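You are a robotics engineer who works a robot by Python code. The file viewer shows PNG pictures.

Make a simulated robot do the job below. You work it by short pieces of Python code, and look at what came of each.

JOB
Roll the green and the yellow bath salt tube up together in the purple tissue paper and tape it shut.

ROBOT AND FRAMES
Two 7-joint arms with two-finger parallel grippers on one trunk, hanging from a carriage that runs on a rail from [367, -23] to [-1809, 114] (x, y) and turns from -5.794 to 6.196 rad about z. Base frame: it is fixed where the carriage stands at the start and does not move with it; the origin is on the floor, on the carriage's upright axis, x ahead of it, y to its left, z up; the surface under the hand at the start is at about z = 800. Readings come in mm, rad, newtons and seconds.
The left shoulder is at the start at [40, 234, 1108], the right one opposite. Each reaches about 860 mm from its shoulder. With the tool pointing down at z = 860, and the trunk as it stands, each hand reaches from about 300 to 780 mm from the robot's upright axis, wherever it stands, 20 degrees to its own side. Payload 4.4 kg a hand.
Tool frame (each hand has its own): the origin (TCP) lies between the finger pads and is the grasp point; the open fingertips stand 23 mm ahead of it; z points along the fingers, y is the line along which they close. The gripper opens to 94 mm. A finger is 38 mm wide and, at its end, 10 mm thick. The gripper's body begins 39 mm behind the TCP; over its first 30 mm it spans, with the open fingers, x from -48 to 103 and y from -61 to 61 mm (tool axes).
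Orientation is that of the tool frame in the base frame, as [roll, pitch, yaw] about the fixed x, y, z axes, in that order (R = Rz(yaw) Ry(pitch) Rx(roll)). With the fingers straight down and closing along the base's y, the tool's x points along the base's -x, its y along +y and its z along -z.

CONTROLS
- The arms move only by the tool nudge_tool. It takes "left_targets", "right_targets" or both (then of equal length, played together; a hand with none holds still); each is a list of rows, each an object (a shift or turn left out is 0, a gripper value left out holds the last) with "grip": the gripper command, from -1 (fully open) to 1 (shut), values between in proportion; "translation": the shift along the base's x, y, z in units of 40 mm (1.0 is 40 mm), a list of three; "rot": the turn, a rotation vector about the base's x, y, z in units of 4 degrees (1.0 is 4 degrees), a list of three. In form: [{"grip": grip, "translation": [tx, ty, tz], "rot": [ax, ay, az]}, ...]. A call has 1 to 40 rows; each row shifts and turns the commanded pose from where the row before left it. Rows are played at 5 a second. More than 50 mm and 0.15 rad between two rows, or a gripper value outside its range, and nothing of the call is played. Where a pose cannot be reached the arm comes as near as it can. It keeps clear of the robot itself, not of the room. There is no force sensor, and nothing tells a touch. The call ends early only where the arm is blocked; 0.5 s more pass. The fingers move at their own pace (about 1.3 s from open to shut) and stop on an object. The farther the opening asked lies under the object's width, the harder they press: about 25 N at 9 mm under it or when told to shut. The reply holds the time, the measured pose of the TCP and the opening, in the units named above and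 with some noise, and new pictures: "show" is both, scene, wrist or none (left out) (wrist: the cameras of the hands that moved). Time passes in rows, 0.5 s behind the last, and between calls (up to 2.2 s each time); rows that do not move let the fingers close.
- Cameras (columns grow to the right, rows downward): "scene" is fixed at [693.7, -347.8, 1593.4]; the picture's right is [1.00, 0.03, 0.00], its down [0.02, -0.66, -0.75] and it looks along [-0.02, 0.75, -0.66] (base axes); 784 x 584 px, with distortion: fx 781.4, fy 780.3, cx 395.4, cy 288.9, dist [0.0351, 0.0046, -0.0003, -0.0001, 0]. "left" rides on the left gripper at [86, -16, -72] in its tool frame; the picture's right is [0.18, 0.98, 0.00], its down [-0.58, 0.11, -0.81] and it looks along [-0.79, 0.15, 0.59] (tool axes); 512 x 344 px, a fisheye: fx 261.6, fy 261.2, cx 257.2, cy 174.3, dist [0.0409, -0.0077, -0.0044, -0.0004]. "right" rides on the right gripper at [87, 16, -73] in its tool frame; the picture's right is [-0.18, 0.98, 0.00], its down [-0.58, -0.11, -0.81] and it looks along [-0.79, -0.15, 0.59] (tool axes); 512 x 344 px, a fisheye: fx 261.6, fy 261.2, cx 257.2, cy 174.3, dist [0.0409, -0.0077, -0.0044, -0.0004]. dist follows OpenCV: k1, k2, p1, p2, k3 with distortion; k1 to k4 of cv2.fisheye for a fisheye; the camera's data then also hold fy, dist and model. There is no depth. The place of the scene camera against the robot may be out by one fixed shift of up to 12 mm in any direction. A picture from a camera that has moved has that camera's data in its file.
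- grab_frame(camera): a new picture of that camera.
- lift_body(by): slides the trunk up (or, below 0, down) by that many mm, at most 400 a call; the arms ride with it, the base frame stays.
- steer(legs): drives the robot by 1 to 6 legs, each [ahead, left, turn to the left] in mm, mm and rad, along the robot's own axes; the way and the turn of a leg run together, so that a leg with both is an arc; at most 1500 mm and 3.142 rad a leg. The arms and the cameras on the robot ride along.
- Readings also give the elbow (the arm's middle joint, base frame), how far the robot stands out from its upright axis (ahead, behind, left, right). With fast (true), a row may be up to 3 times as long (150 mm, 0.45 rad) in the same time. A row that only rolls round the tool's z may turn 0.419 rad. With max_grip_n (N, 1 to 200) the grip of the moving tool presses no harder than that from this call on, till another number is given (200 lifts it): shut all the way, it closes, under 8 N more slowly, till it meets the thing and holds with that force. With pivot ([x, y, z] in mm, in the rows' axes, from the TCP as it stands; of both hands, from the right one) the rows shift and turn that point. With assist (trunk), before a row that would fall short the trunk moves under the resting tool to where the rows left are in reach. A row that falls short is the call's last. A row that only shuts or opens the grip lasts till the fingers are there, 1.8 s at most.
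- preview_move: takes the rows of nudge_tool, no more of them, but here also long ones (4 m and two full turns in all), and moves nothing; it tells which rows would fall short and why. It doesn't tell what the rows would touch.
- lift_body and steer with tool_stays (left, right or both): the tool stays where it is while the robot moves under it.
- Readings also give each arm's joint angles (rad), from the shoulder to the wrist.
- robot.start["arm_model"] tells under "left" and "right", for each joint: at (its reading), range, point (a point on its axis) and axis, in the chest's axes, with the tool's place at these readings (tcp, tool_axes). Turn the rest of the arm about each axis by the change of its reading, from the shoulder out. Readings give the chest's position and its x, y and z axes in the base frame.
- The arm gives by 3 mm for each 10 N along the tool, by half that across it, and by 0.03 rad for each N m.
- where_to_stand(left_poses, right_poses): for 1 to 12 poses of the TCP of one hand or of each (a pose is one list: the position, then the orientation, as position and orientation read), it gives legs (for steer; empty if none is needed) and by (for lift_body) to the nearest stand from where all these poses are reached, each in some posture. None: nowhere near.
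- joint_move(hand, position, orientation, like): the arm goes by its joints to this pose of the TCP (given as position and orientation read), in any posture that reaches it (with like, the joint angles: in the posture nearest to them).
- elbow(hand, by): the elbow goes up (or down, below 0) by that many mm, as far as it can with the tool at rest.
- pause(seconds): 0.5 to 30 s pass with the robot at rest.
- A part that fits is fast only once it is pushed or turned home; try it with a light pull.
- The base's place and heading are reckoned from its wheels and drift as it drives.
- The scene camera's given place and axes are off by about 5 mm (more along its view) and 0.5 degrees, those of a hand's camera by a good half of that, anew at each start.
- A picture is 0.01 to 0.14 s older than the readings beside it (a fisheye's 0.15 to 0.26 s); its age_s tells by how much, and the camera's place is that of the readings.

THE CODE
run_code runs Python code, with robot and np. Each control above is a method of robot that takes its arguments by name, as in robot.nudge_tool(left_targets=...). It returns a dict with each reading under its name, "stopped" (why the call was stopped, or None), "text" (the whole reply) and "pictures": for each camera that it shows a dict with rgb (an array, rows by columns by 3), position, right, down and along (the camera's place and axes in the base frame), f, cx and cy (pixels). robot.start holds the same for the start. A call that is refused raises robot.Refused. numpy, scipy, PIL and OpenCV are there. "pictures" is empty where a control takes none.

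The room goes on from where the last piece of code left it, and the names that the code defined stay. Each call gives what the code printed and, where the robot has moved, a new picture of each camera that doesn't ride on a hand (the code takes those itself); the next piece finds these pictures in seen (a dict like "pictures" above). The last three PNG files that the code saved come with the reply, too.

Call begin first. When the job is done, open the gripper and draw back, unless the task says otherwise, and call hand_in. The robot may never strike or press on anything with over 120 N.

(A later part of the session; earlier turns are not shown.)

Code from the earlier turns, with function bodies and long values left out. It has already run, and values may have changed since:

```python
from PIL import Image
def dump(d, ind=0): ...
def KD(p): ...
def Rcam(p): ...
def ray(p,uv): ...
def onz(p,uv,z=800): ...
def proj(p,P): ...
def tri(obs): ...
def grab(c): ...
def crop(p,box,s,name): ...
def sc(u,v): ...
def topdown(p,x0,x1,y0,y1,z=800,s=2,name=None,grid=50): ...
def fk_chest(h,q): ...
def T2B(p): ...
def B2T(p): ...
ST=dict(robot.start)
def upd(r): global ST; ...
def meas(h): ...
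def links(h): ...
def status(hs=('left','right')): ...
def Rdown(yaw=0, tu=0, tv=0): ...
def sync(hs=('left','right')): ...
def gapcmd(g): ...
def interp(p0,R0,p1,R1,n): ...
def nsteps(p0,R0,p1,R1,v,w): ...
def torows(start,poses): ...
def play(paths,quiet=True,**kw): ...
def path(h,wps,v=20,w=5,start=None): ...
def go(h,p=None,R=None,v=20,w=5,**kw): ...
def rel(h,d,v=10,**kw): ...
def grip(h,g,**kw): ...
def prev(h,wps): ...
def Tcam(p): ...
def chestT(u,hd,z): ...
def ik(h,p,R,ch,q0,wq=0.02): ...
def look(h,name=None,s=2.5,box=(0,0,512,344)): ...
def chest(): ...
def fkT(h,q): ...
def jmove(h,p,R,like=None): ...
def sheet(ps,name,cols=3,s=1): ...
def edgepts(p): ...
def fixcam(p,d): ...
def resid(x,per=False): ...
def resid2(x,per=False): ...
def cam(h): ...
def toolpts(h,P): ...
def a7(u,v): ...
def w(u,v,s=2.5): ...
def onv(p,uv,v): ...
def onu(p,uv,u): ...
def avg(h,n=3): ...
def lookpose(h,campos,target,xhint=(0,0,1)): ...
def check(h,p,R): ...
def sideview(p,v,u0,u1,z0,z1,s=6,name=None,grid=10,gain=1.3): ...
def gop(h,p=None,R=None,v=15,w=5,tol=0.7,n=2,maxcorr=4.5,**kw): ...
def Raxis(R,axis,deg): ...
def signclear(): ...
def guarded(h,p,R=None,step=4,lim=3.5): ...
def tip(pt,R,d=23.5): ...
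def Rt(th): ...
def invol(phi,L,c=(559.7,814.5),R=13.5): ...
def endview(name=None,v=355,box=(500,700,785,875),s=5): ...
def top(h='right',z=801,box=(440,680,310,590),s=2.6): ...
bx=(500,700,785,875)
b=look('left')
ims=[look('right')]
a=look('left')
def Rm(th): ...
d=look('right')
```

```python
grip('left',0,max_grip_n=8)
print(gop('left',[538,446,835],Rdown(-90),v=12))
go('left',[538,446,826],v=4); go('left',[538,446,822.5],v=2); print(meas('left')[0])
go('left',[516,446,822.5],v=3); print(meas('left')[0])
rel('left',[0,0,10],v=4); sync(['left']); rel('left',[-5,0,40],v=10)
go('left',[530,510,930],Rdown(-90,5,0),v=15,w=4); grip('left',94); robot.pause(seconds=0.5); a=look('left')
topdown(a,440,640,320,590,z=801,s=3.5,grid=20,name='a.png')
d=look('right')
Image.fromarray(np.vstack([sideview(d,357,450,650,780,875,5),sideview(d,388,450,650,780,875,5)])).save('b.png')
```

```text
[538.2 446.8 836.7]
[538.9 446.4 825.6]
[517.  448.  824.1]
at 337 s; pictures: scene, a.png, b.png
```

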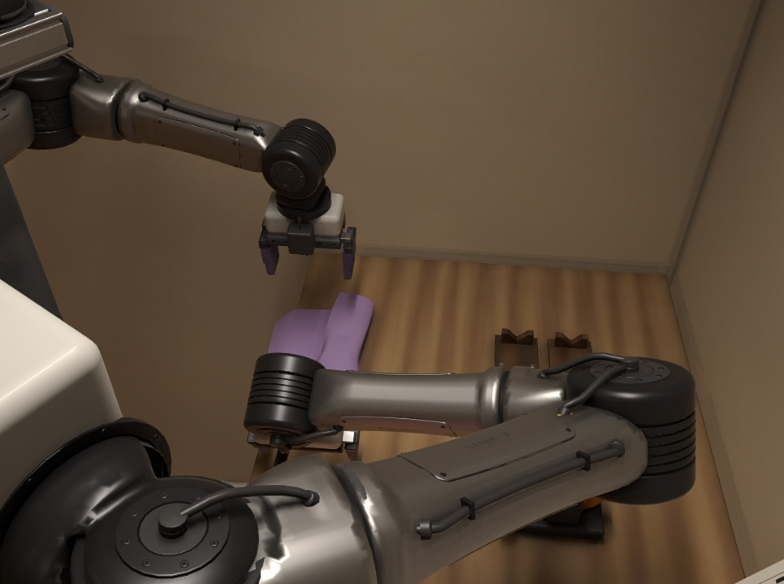

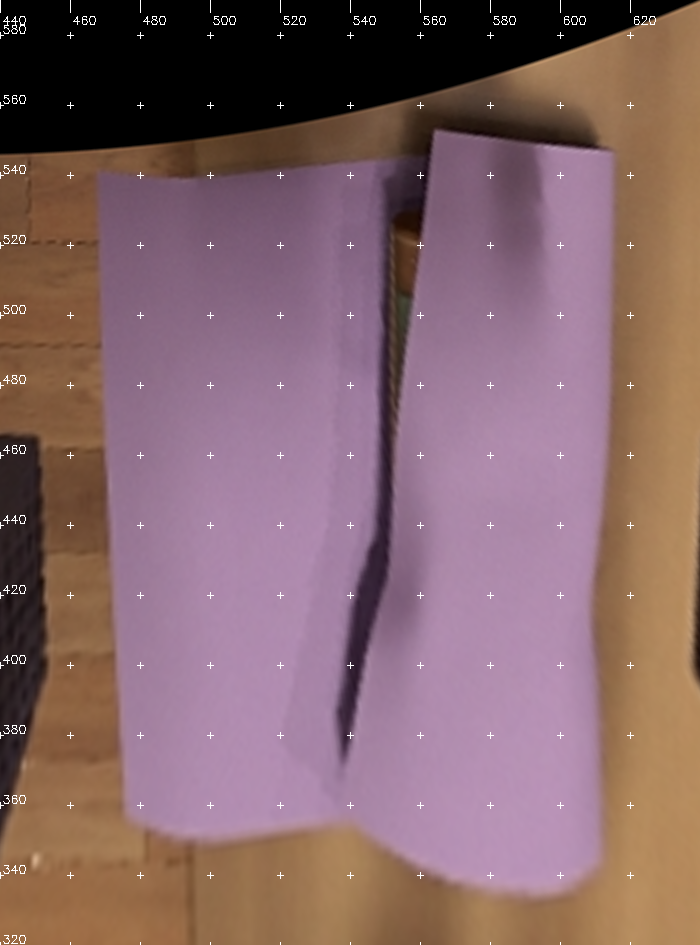

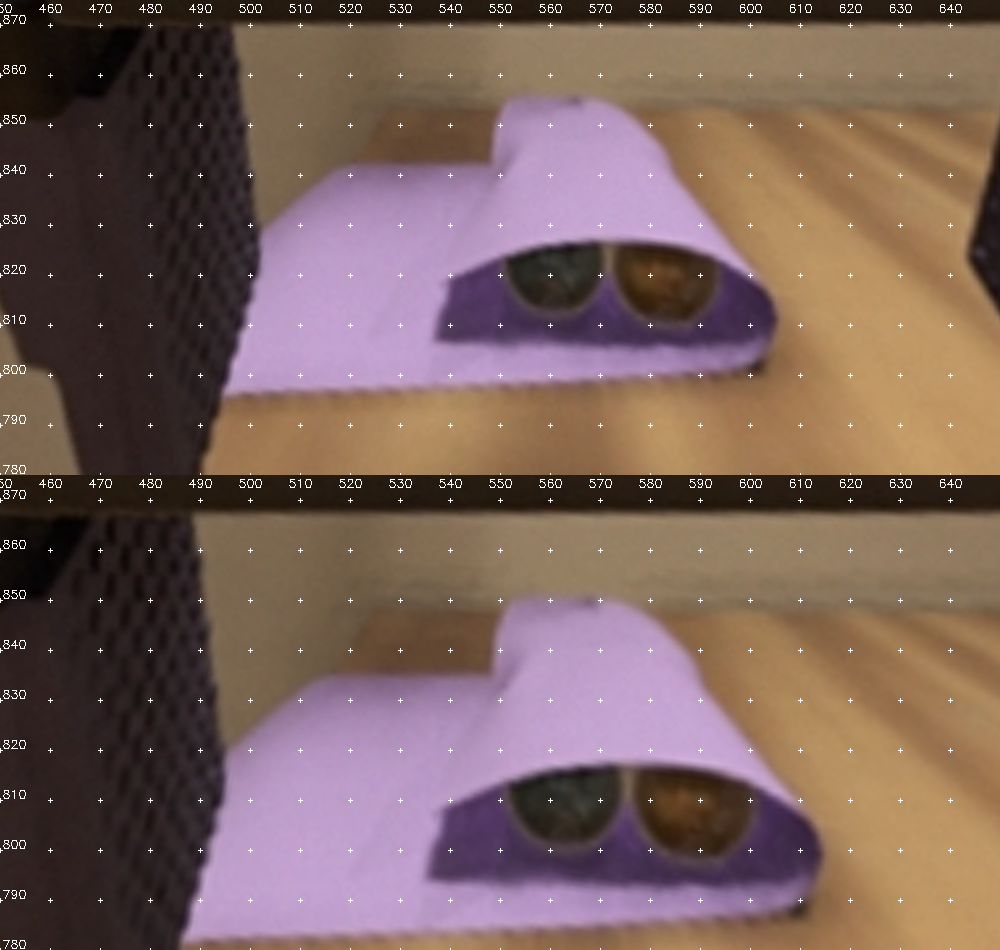

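```python
grip('left',40)
play({'left':path('left',[([440,450,900],Rm(30)),([400,450,830],Rm(70)),([410,445,790],Rm(90))],v=15,w=5)})
print(gop('left',[432,445,790],Rm(90),v=8)); robot.pause(seconds=0.5)
b=look('left'); sideview(b,352,400,580,740,850,6,'b.png'); crop(b,(0,0,512,344),2,'c.png'); status(['left'])
```

```text
[431.  444.1 789.6]
left T [431.  444.1 789.6] z [1.0, 0.0, -0.0] x [-0.0, 1.0, -0.003] gap 40.1 elbow [-15.4 397.9 940.9] q [0.41, 0.94, -1.21, 1.82, 0.55, 0.43, -1.37]
t 347.6 base [347.6, -22.1, 0.956] chest [349.2, -21.1, 1161.0] stopped None
at 348 s; pictures: scene, b.png, c.png
```

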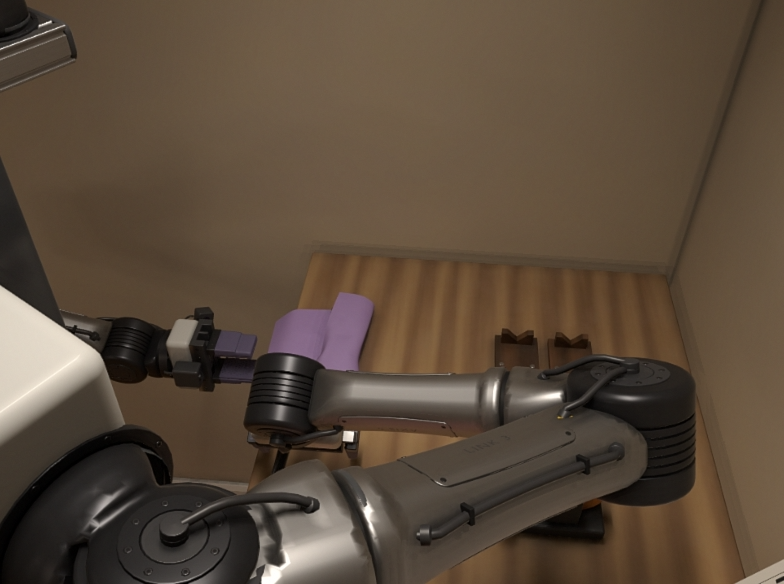

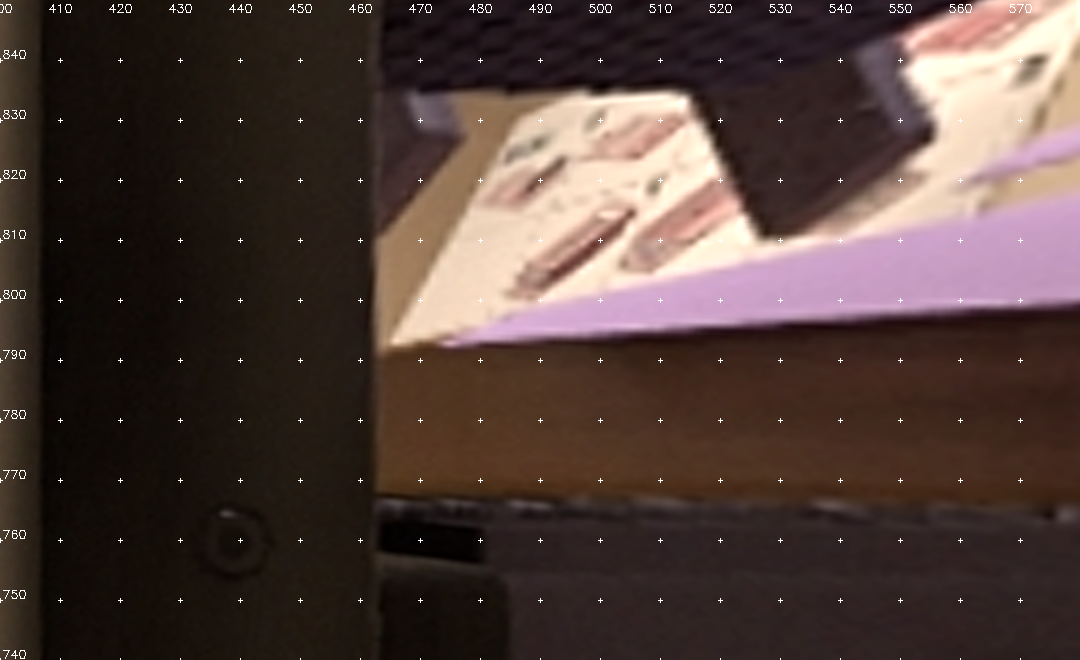

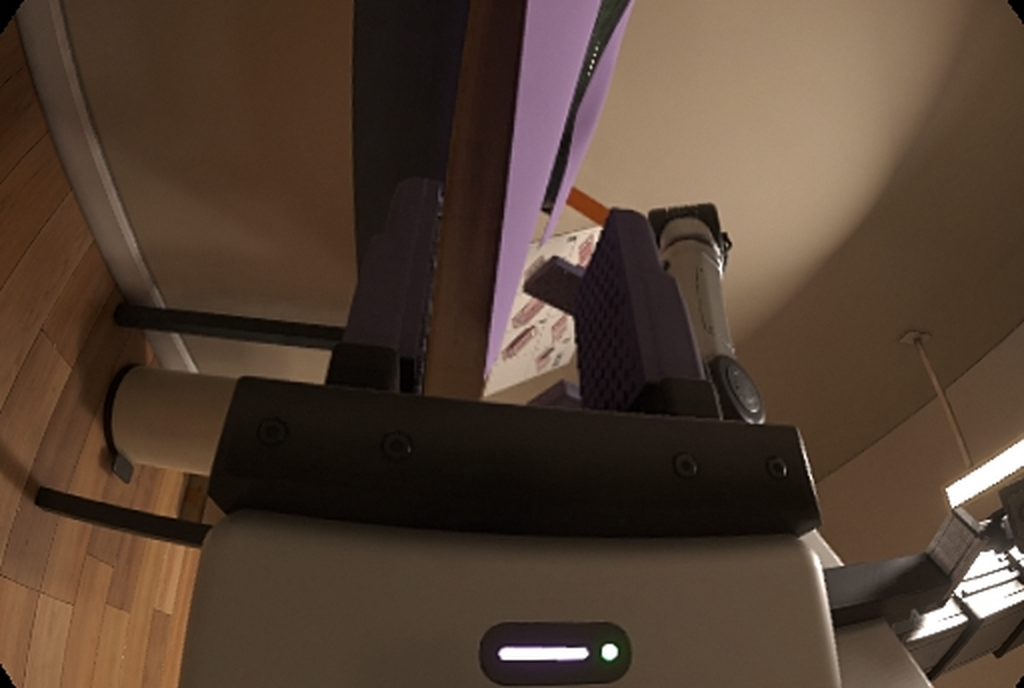

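```python
print(gop('left',[453.5,445,795],Rm(90),v=8))
grip('left',12); grip('left',0,max_grip_n=8); print(ST['left_finger_gap'])
bx=(480,660,785,875)
def inv2(phi,L,c=(563,815),R=14):
    p=invol(phi,L,c,R); p[1]=445; return p
ims=[]
play({'left':path('left',[(tip([478,445,810],Rm(80)),Rm(80))]+[(tip(inv2(ph,L),Rm(90-ph)),Rm(90-ph)) for ph,L in((22,85),(35,84.5),(50,84))],v=5,w=4)})
robot.pause(seconds=0.5); ims.append(endview(None,355,bx))
play({'left':path('left',[(tip(inv2(ph,L),Rm(90-ph)),Rm(90-ph)) for ph,L in((62,83.5),(75,83))],v=5,w=4)})
robot.pause(seconds=0.5); ims.append(endview(None,355,bx))
play({'left':path('left',[(tip(inv2(ph,L),Rm(90-ph)),Rm(90-ph)) for ph,L in((90,83),)],v=4,w=3)})
robot.pause(seconds=0.5); ims.append(endview(None,355,bx))
Image.fromarray(np.vstack(ims)).save('a.png'); look('left','b.png',2); status(['left'])
```

```text
[453.3 445.7 794.8]
1.8
left T [548.3 443.5 897.3] z [0.005, 0.007, -1.0] x [0.009, 1.0, 0.007] gap 2.2 elbow [ 226.5  516.  1063.4] q [1.29, 0.46, -1.5, 1.81, 1.31, -1.57, -1.26]
t 363.4 base [347.6, -22.1, 0.956] chest [349.8, -22.1, 1158.9] stopped None
at 364 s; pictures: scene, a.png, b.png
```

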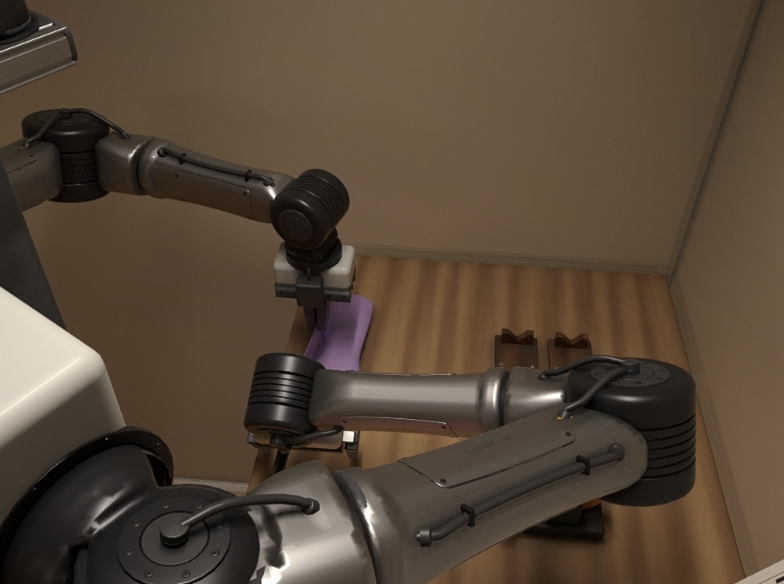

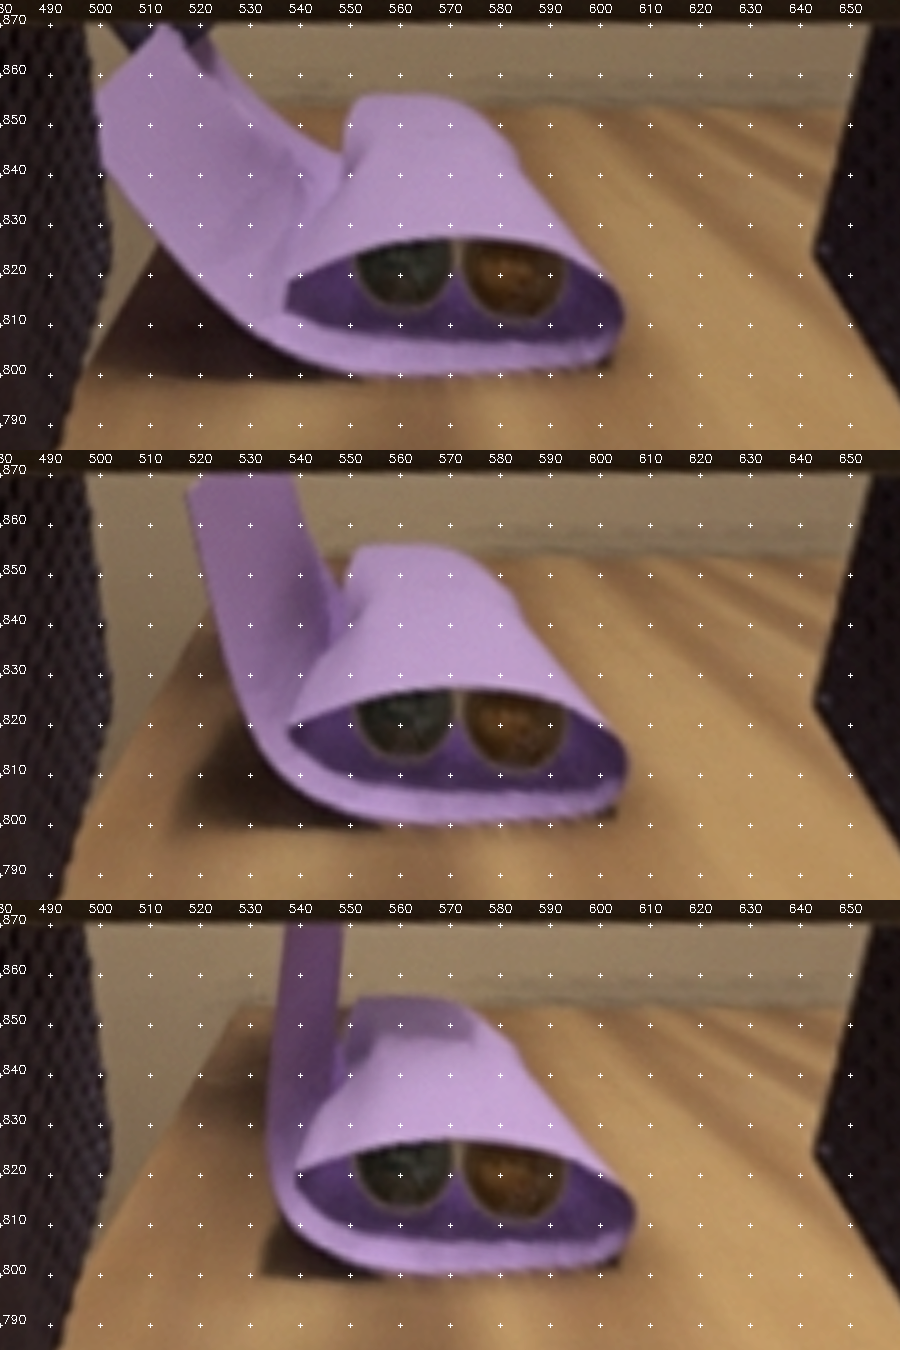

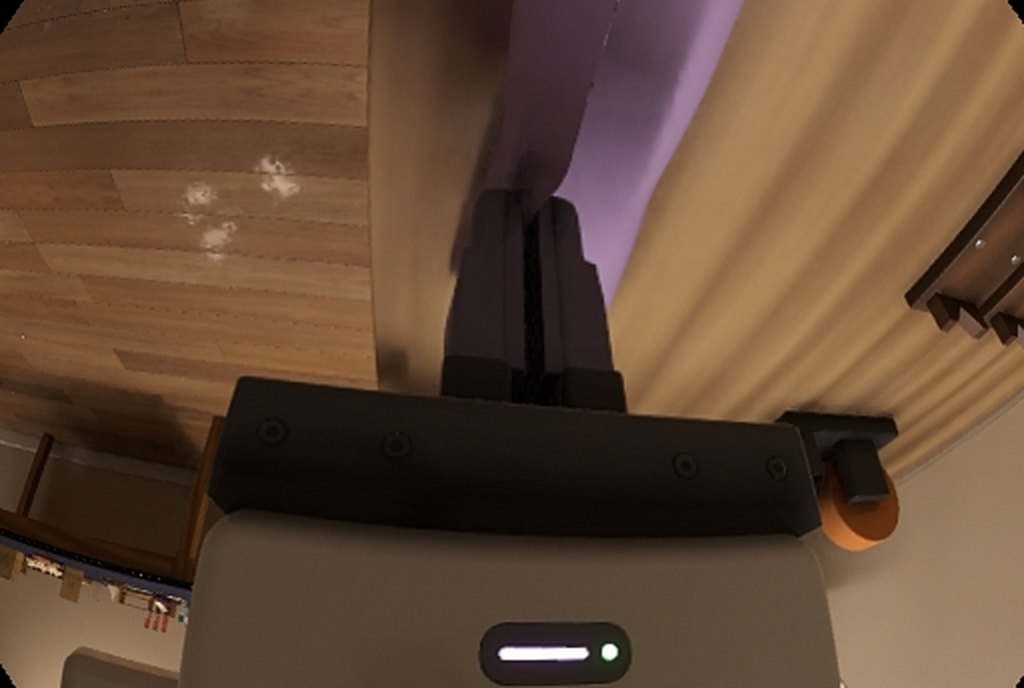

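```python
ims=[]
def inv3(phi,L): return inv2(phi,L,(563,815),14.5)
for seg in([(105,82.5,-8),(120,82,-14)],[(135,81.5,-18),(150,81,-20)],[(160,80,-22),(170,79.5,-22)]):
    play({'left':path('left',[(tip(inv3(ph,L),Rm(th)),Rm(th)) for ph,L,th in seg],v=4,w=3)})
    robot.pause(seconds=0.5); ims.append(endview(None,355,bx))
Image.fromarray(np.vstack(ims)).save('a.png'); look('left','b.png',2); status(['left']); crop(cam('scene'),(240,220,440,400),5,'c.png');
```

```text
left T [605.4 445.4 855.2] z [-0.377, 0.008, -0.926] x [0.006, 1.0, 0.006] gap 2.2 elbow [ 346.   479.3 1070.7] q [1.34, 0.13, -1.68, 1.32, 1.45, -1.76, -1.38]
t 371.2 base [347.6, -22.1, 0.956] chest [350.9, -21.5, 1158.1] stopped None
at 372 s; pictures: scene, a.png, b.png, c.png
```

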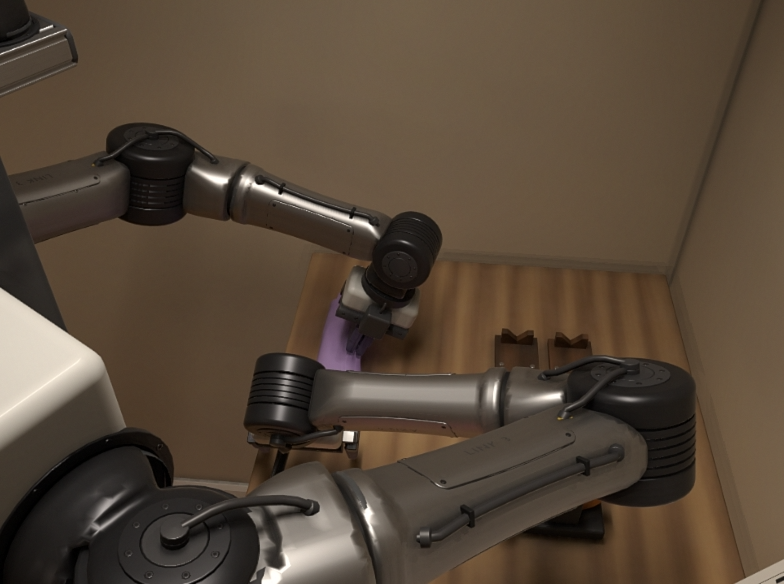

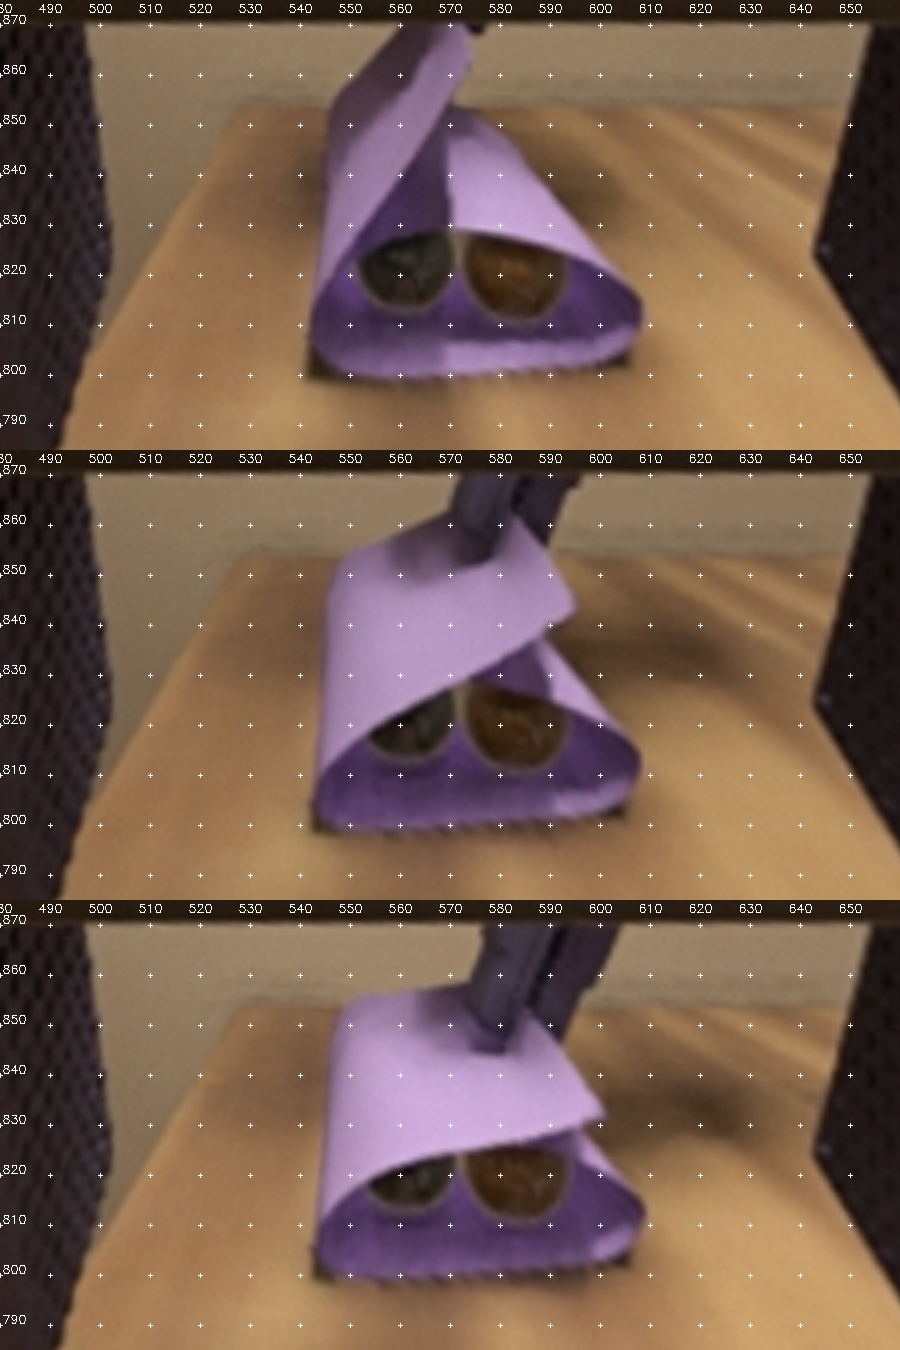

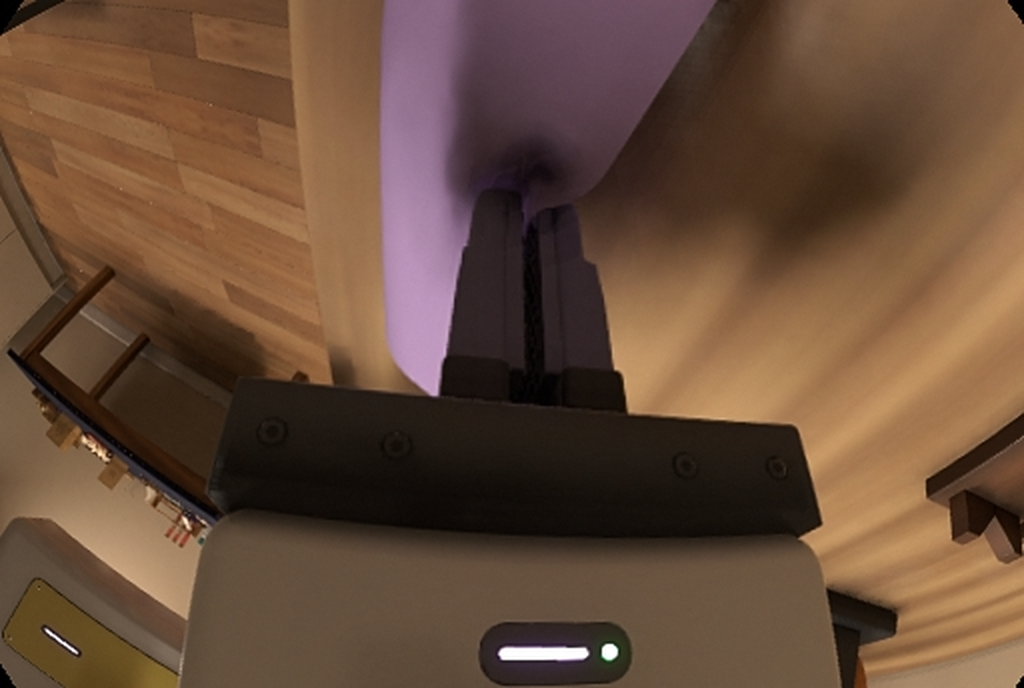

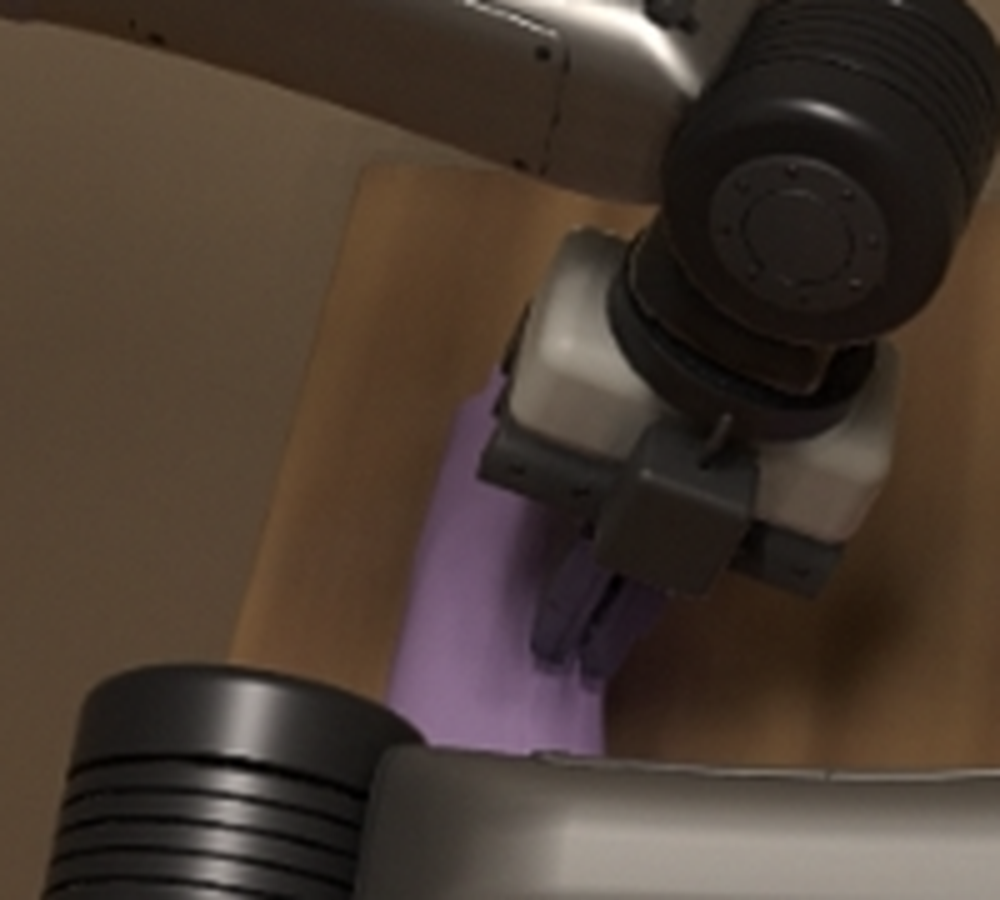

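```python
ims=[]
go('left',tip([601.5,445,831],Rm(-22)),Rm(-22),v=2); robot.pause(seconds=0.5); ims.append(endview(None,355,bx))
grip('left',20); robot.pause(seconds=0.5); ims.append(endview(None,355,bx))
rel('left',[6,0,25],v=5); robot.pause(seconds=0.5); ims.append(endview(None,355,bx))
Image.fromarray(np.vstack(ims)).save('a.png')
go('left',[575,545,900],Rdown(-90,0,0),v=12,w=4); grip('left',94); robot.pause(seconds=0.5); a=look('left','b.png',2)
topdown(a,480,680,320,590,z=826,s=3.5,grid=20,name='c.png'); status(['left'])
```

```text
left T [573.7 543.6 896.6] z [0.002, 0.006, -1.0] x [0.007, 1.0, 0.006] gap 94.1 elbow [ 252.   519.1 1087.7] q [1.37, 0.41, -1.54, 1.45, 1.38, -1.49, -1.56]
t 380.7 base [347.6, -22.1, 0.956] chest [349.4, -21.5, 1160.0] stopped None
at 381 s; pictures: scene, a.png, b.png, c.png
```

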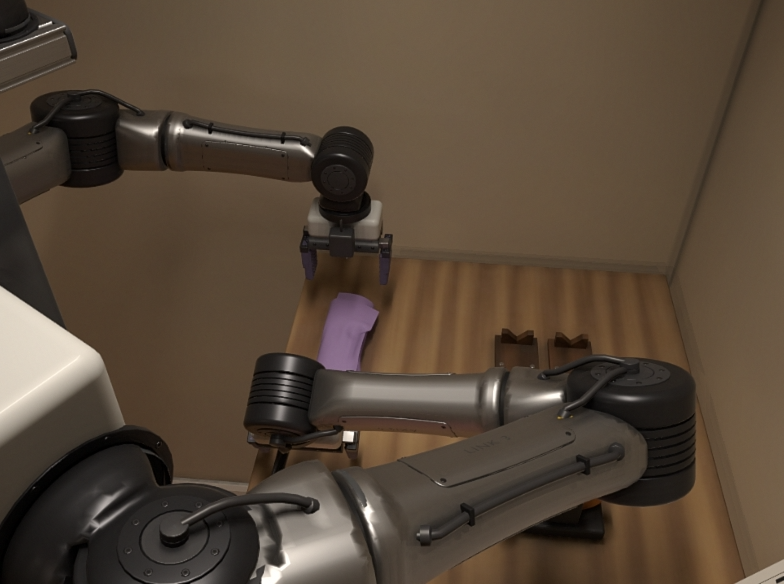

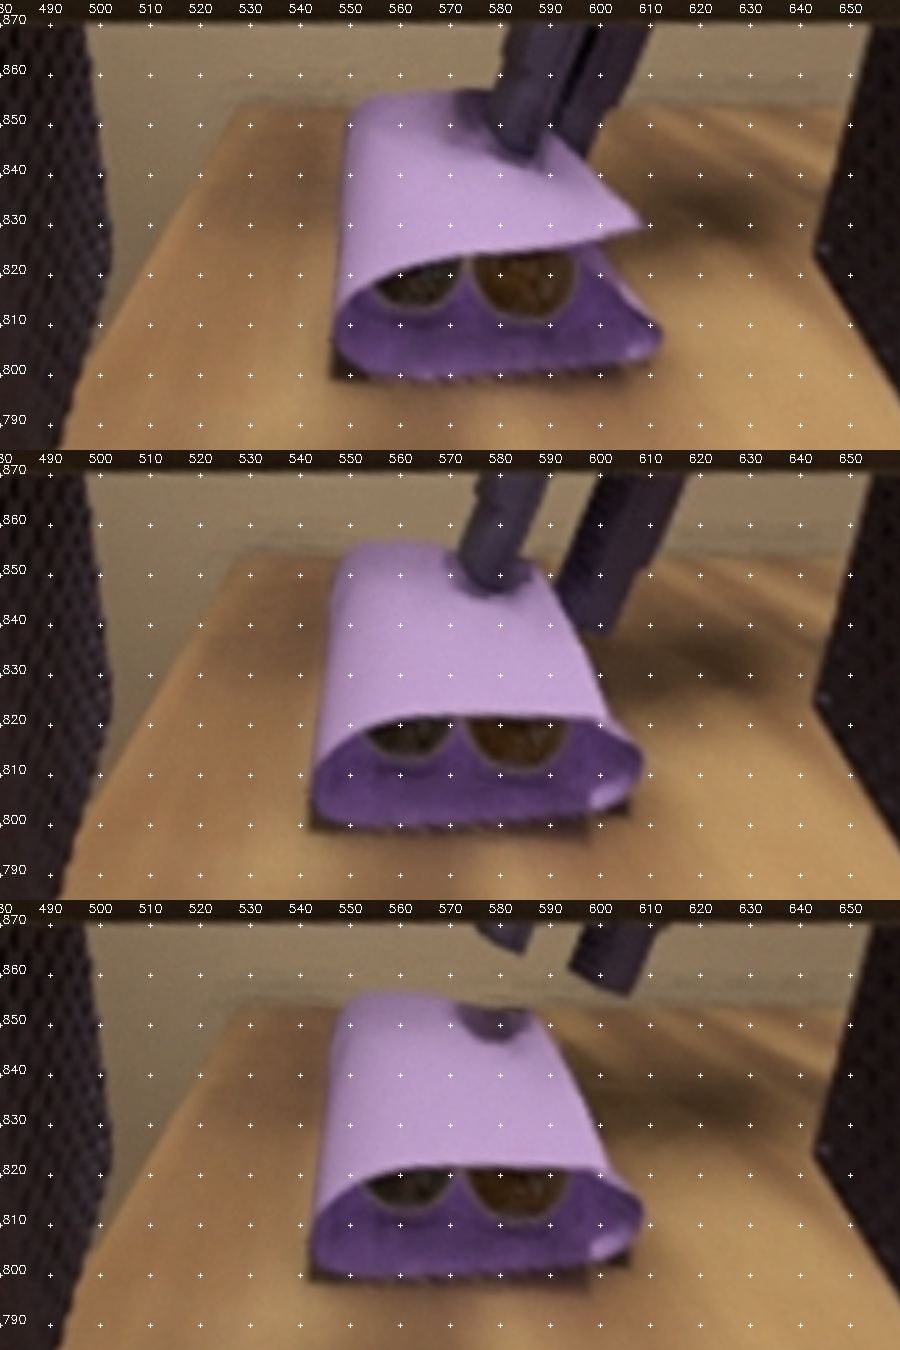

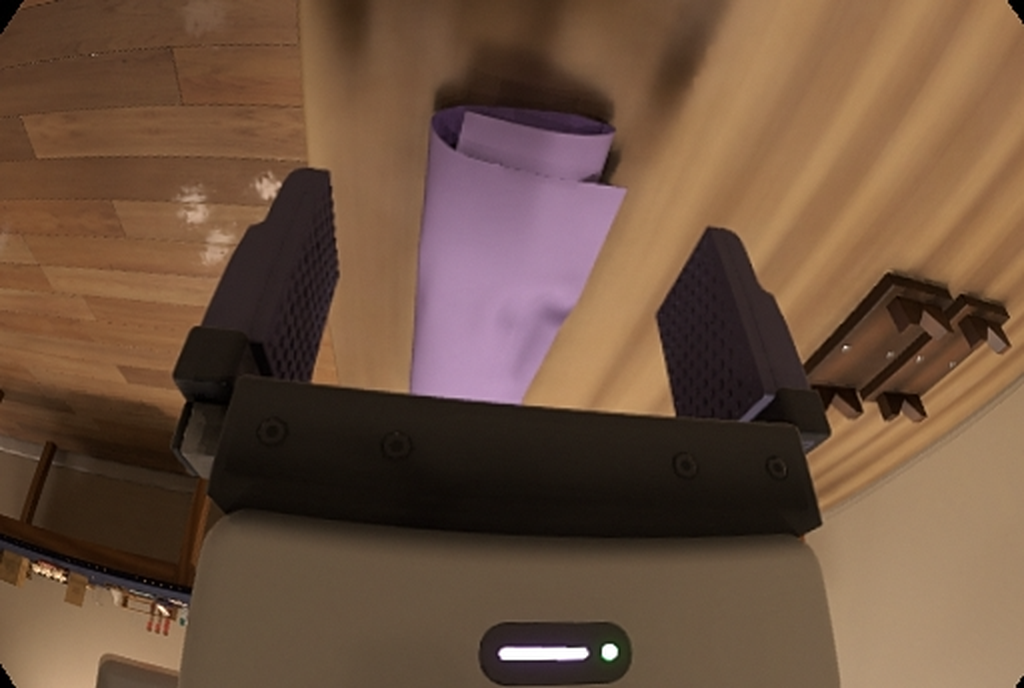

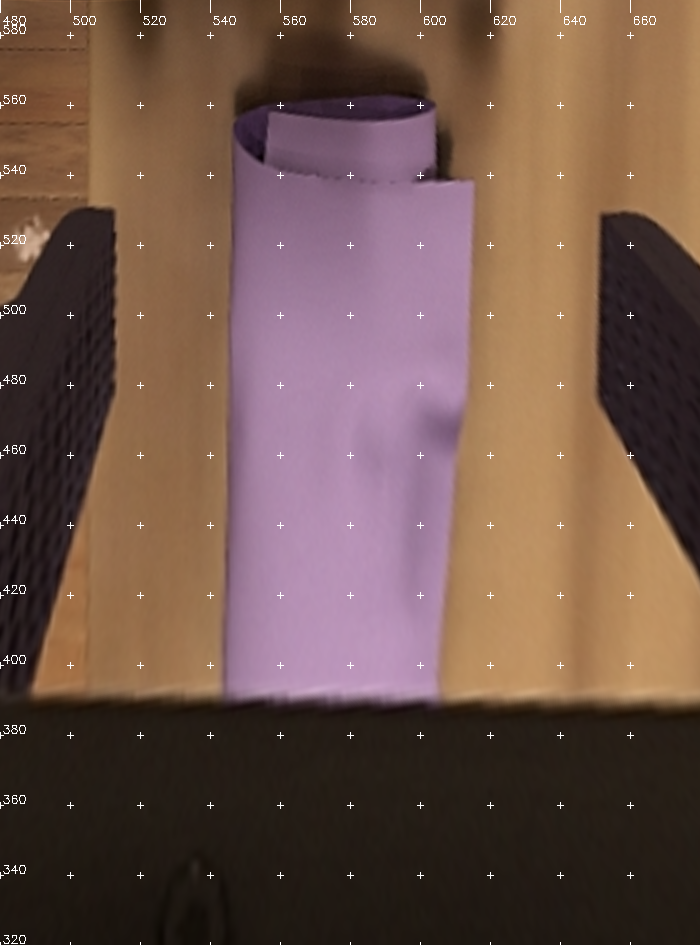

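```python
grip('left',70)
go('left',[585,470,905],Rdown(-45),v=12,w=6)
print(gop('left',[591,452,868],Rdown(0),v=12,w=6))
ims=[]
for z in (862,858,856,854.5,853,852):
    go('left',[591,452,z]); m=meas('left')[0]; print(z,m)
robot.pause(seconds=0.5); ims.append(endview(None,355,bx))
Image.fromarray(np.vstack(ims)).save('a.png'); look('left','b.png',2); status(['left'])
```

```text
[590.1 451.1 867.8]
862 [590.1 451.  861.7]
858 [588.1 450.6 856.2]
856 [588.8 452.2 853.7]
854.5 [589.5 450.9 852.6]
853 [589.7 451.1 850.6]
852 [589.7 451.2 850.5]
left T [589.7 451.2 850.5] z [-0.002, -0.002, -1.0] x [-1.0, -0.001, 0.002] gap 69.8 elbow [ 266.8  498.9 1035.6] q [1.22, 0.35, -1.5, 1.61, 1.24, -1.54, 0.24]
t 391.2 base [347.6, -22.1, 0.956] chest [349.6, -22.1, 1159.6] stopped None
at 392 s; pictures: scene, a.png, b.png
```

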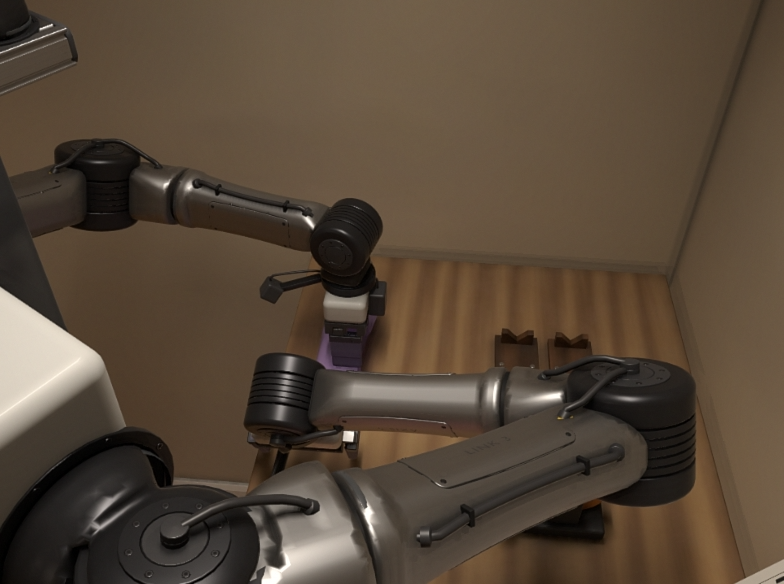

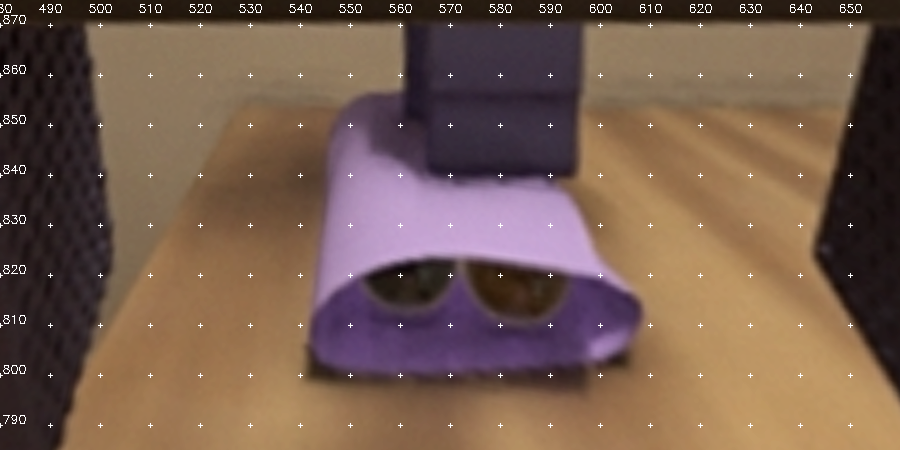

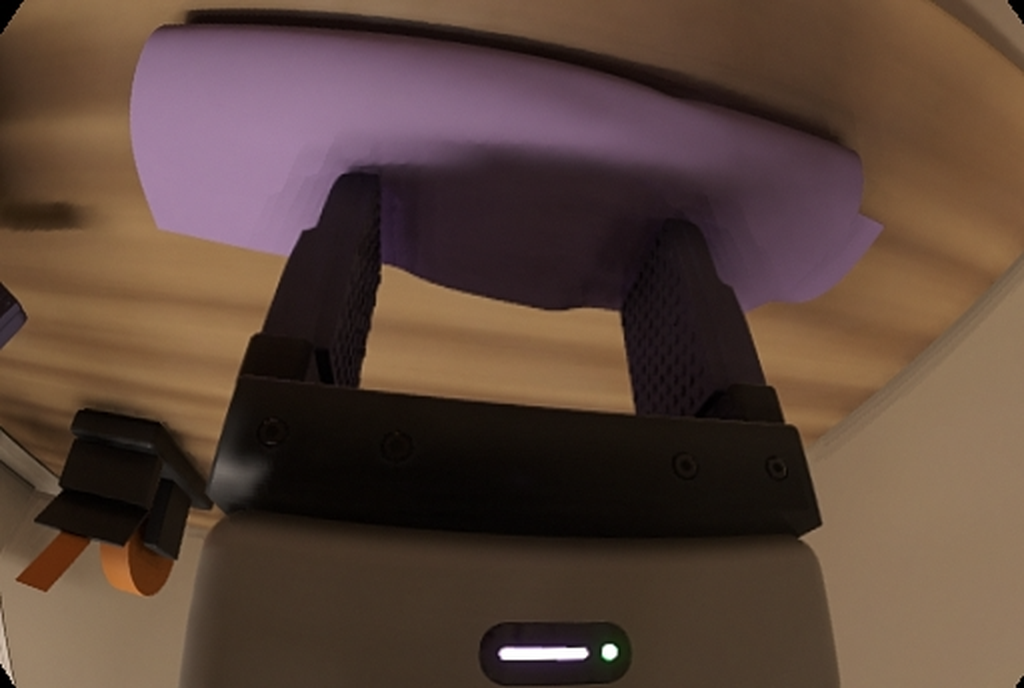

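```python
ims=[]
go('left',[591,452,850.7]); print(meas('left')[0])
bx=(470,650,785,865)
for u in (578,565,552):
    go('left',[u,452,850.7],v=2.2); print(meas('left')[0]); ims.append(endview(None,355,bx))
Image.fromarray(np.vstack(ims)).save('a.png'); look('left','b.png',2); status(['left'])
```

```text
[589.1 451.9 850.3]
[578.4 451.7 851.4]
[564.1 450.7 851.8]
[552.8 450.2 851.6]
left T [552.8 450.2 851.6] z [0.001, 0.001, -1.0] x [-1.0, -0.001, -0.001] gap 69.8 elbow [ 228.2  507.8 1038.5] q [1.2, 0.44, -1.51, 1.73, 1.23, -1.52, 0.26]
t 396.7 base [347.6, -22.1, 0.956] chest [350.0, -22.5, 1162.4] stopped None
at 397 s; pictures: scene, a.png, b.png
```

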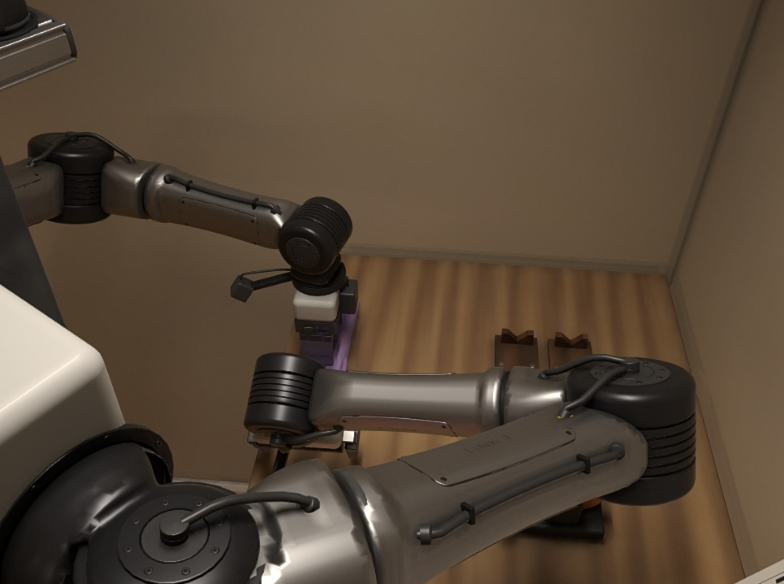

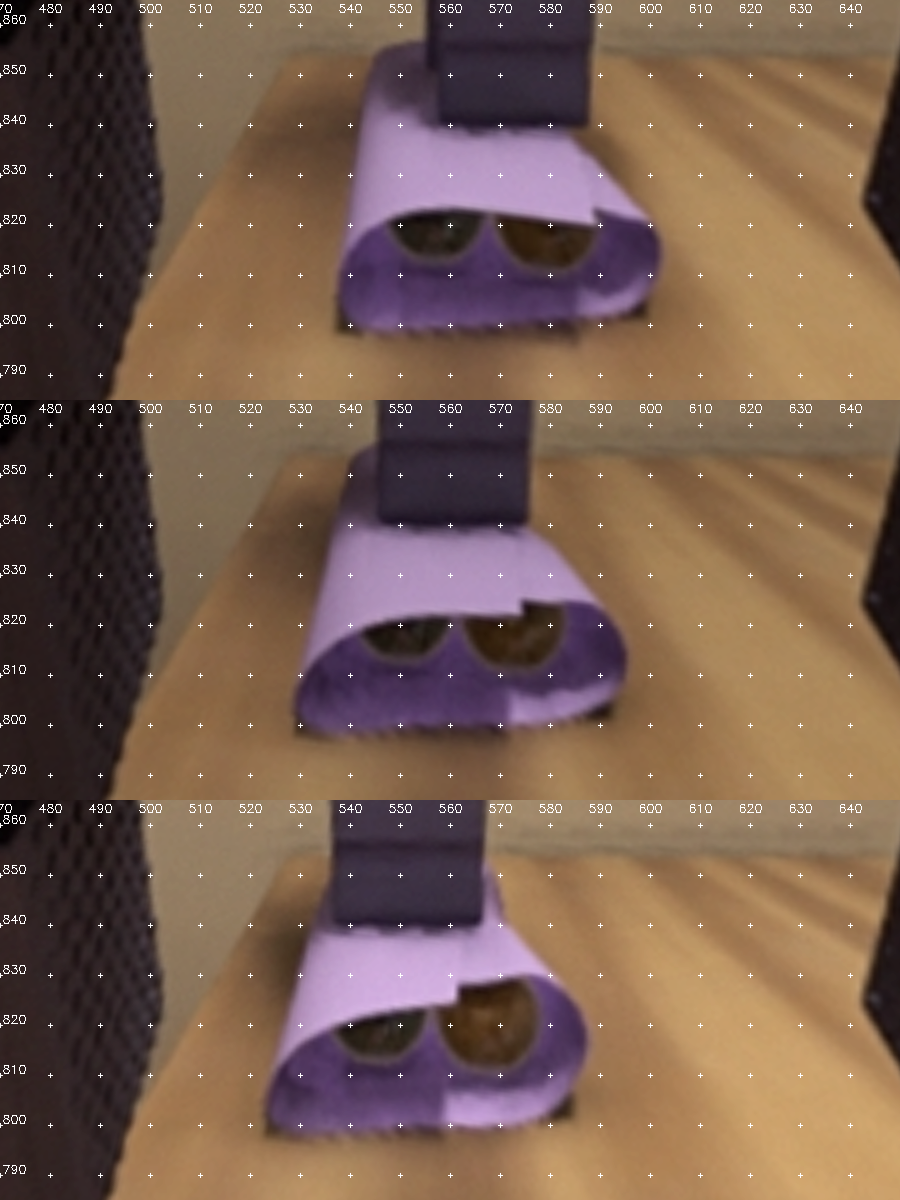

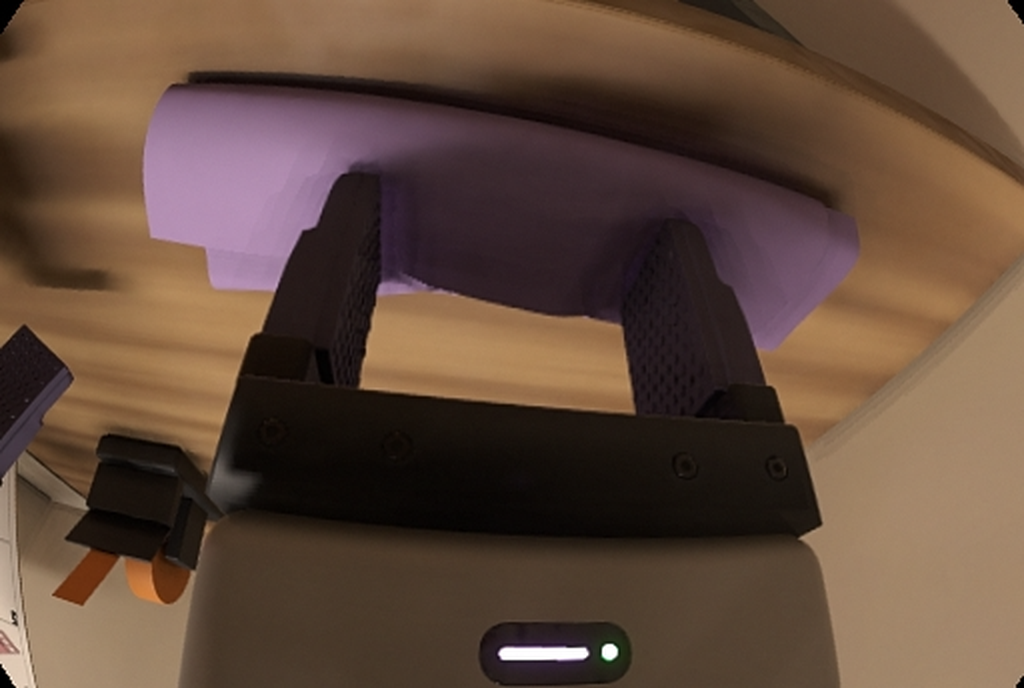

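```python
ims=[]
for u in (542,533):
    go('left',[u,452,850.7],v=2.2); print(meas('left')[0])
ims.append(endview(None,355,bx))
go('left',[533,452,858],v=2); robot.pause(seconds=0.5); ims.append(endview(None,355,bx))
go('left',[533,452,866],v=2); robot.pause(seconds=1.0); ims.append(endview(None,355,bx))
Image.fromarray(np.vstack(ims)).save('a.png'); look('left','b.png',2); status(['left'])
```

```text
[543.4 450.  851.2]
[533.3 449.7 852.2]
left T [531.6 450.8 865. ] z [-0.002, -0.005, -1.0] x [-1.0, -0.002, 0.002] gap 69.8 elbow [ 209.2  512.2 1042. ] q [1.21, 0.5, -1.49, 1.8, 1.25, -1.55, 0.28]
t 403.4 base [347.6, -22.1, 0.956] chest [350.0, -22.7, 1162.3] stopped None
at 404 s; pictures: scene, a.png, b.png
```

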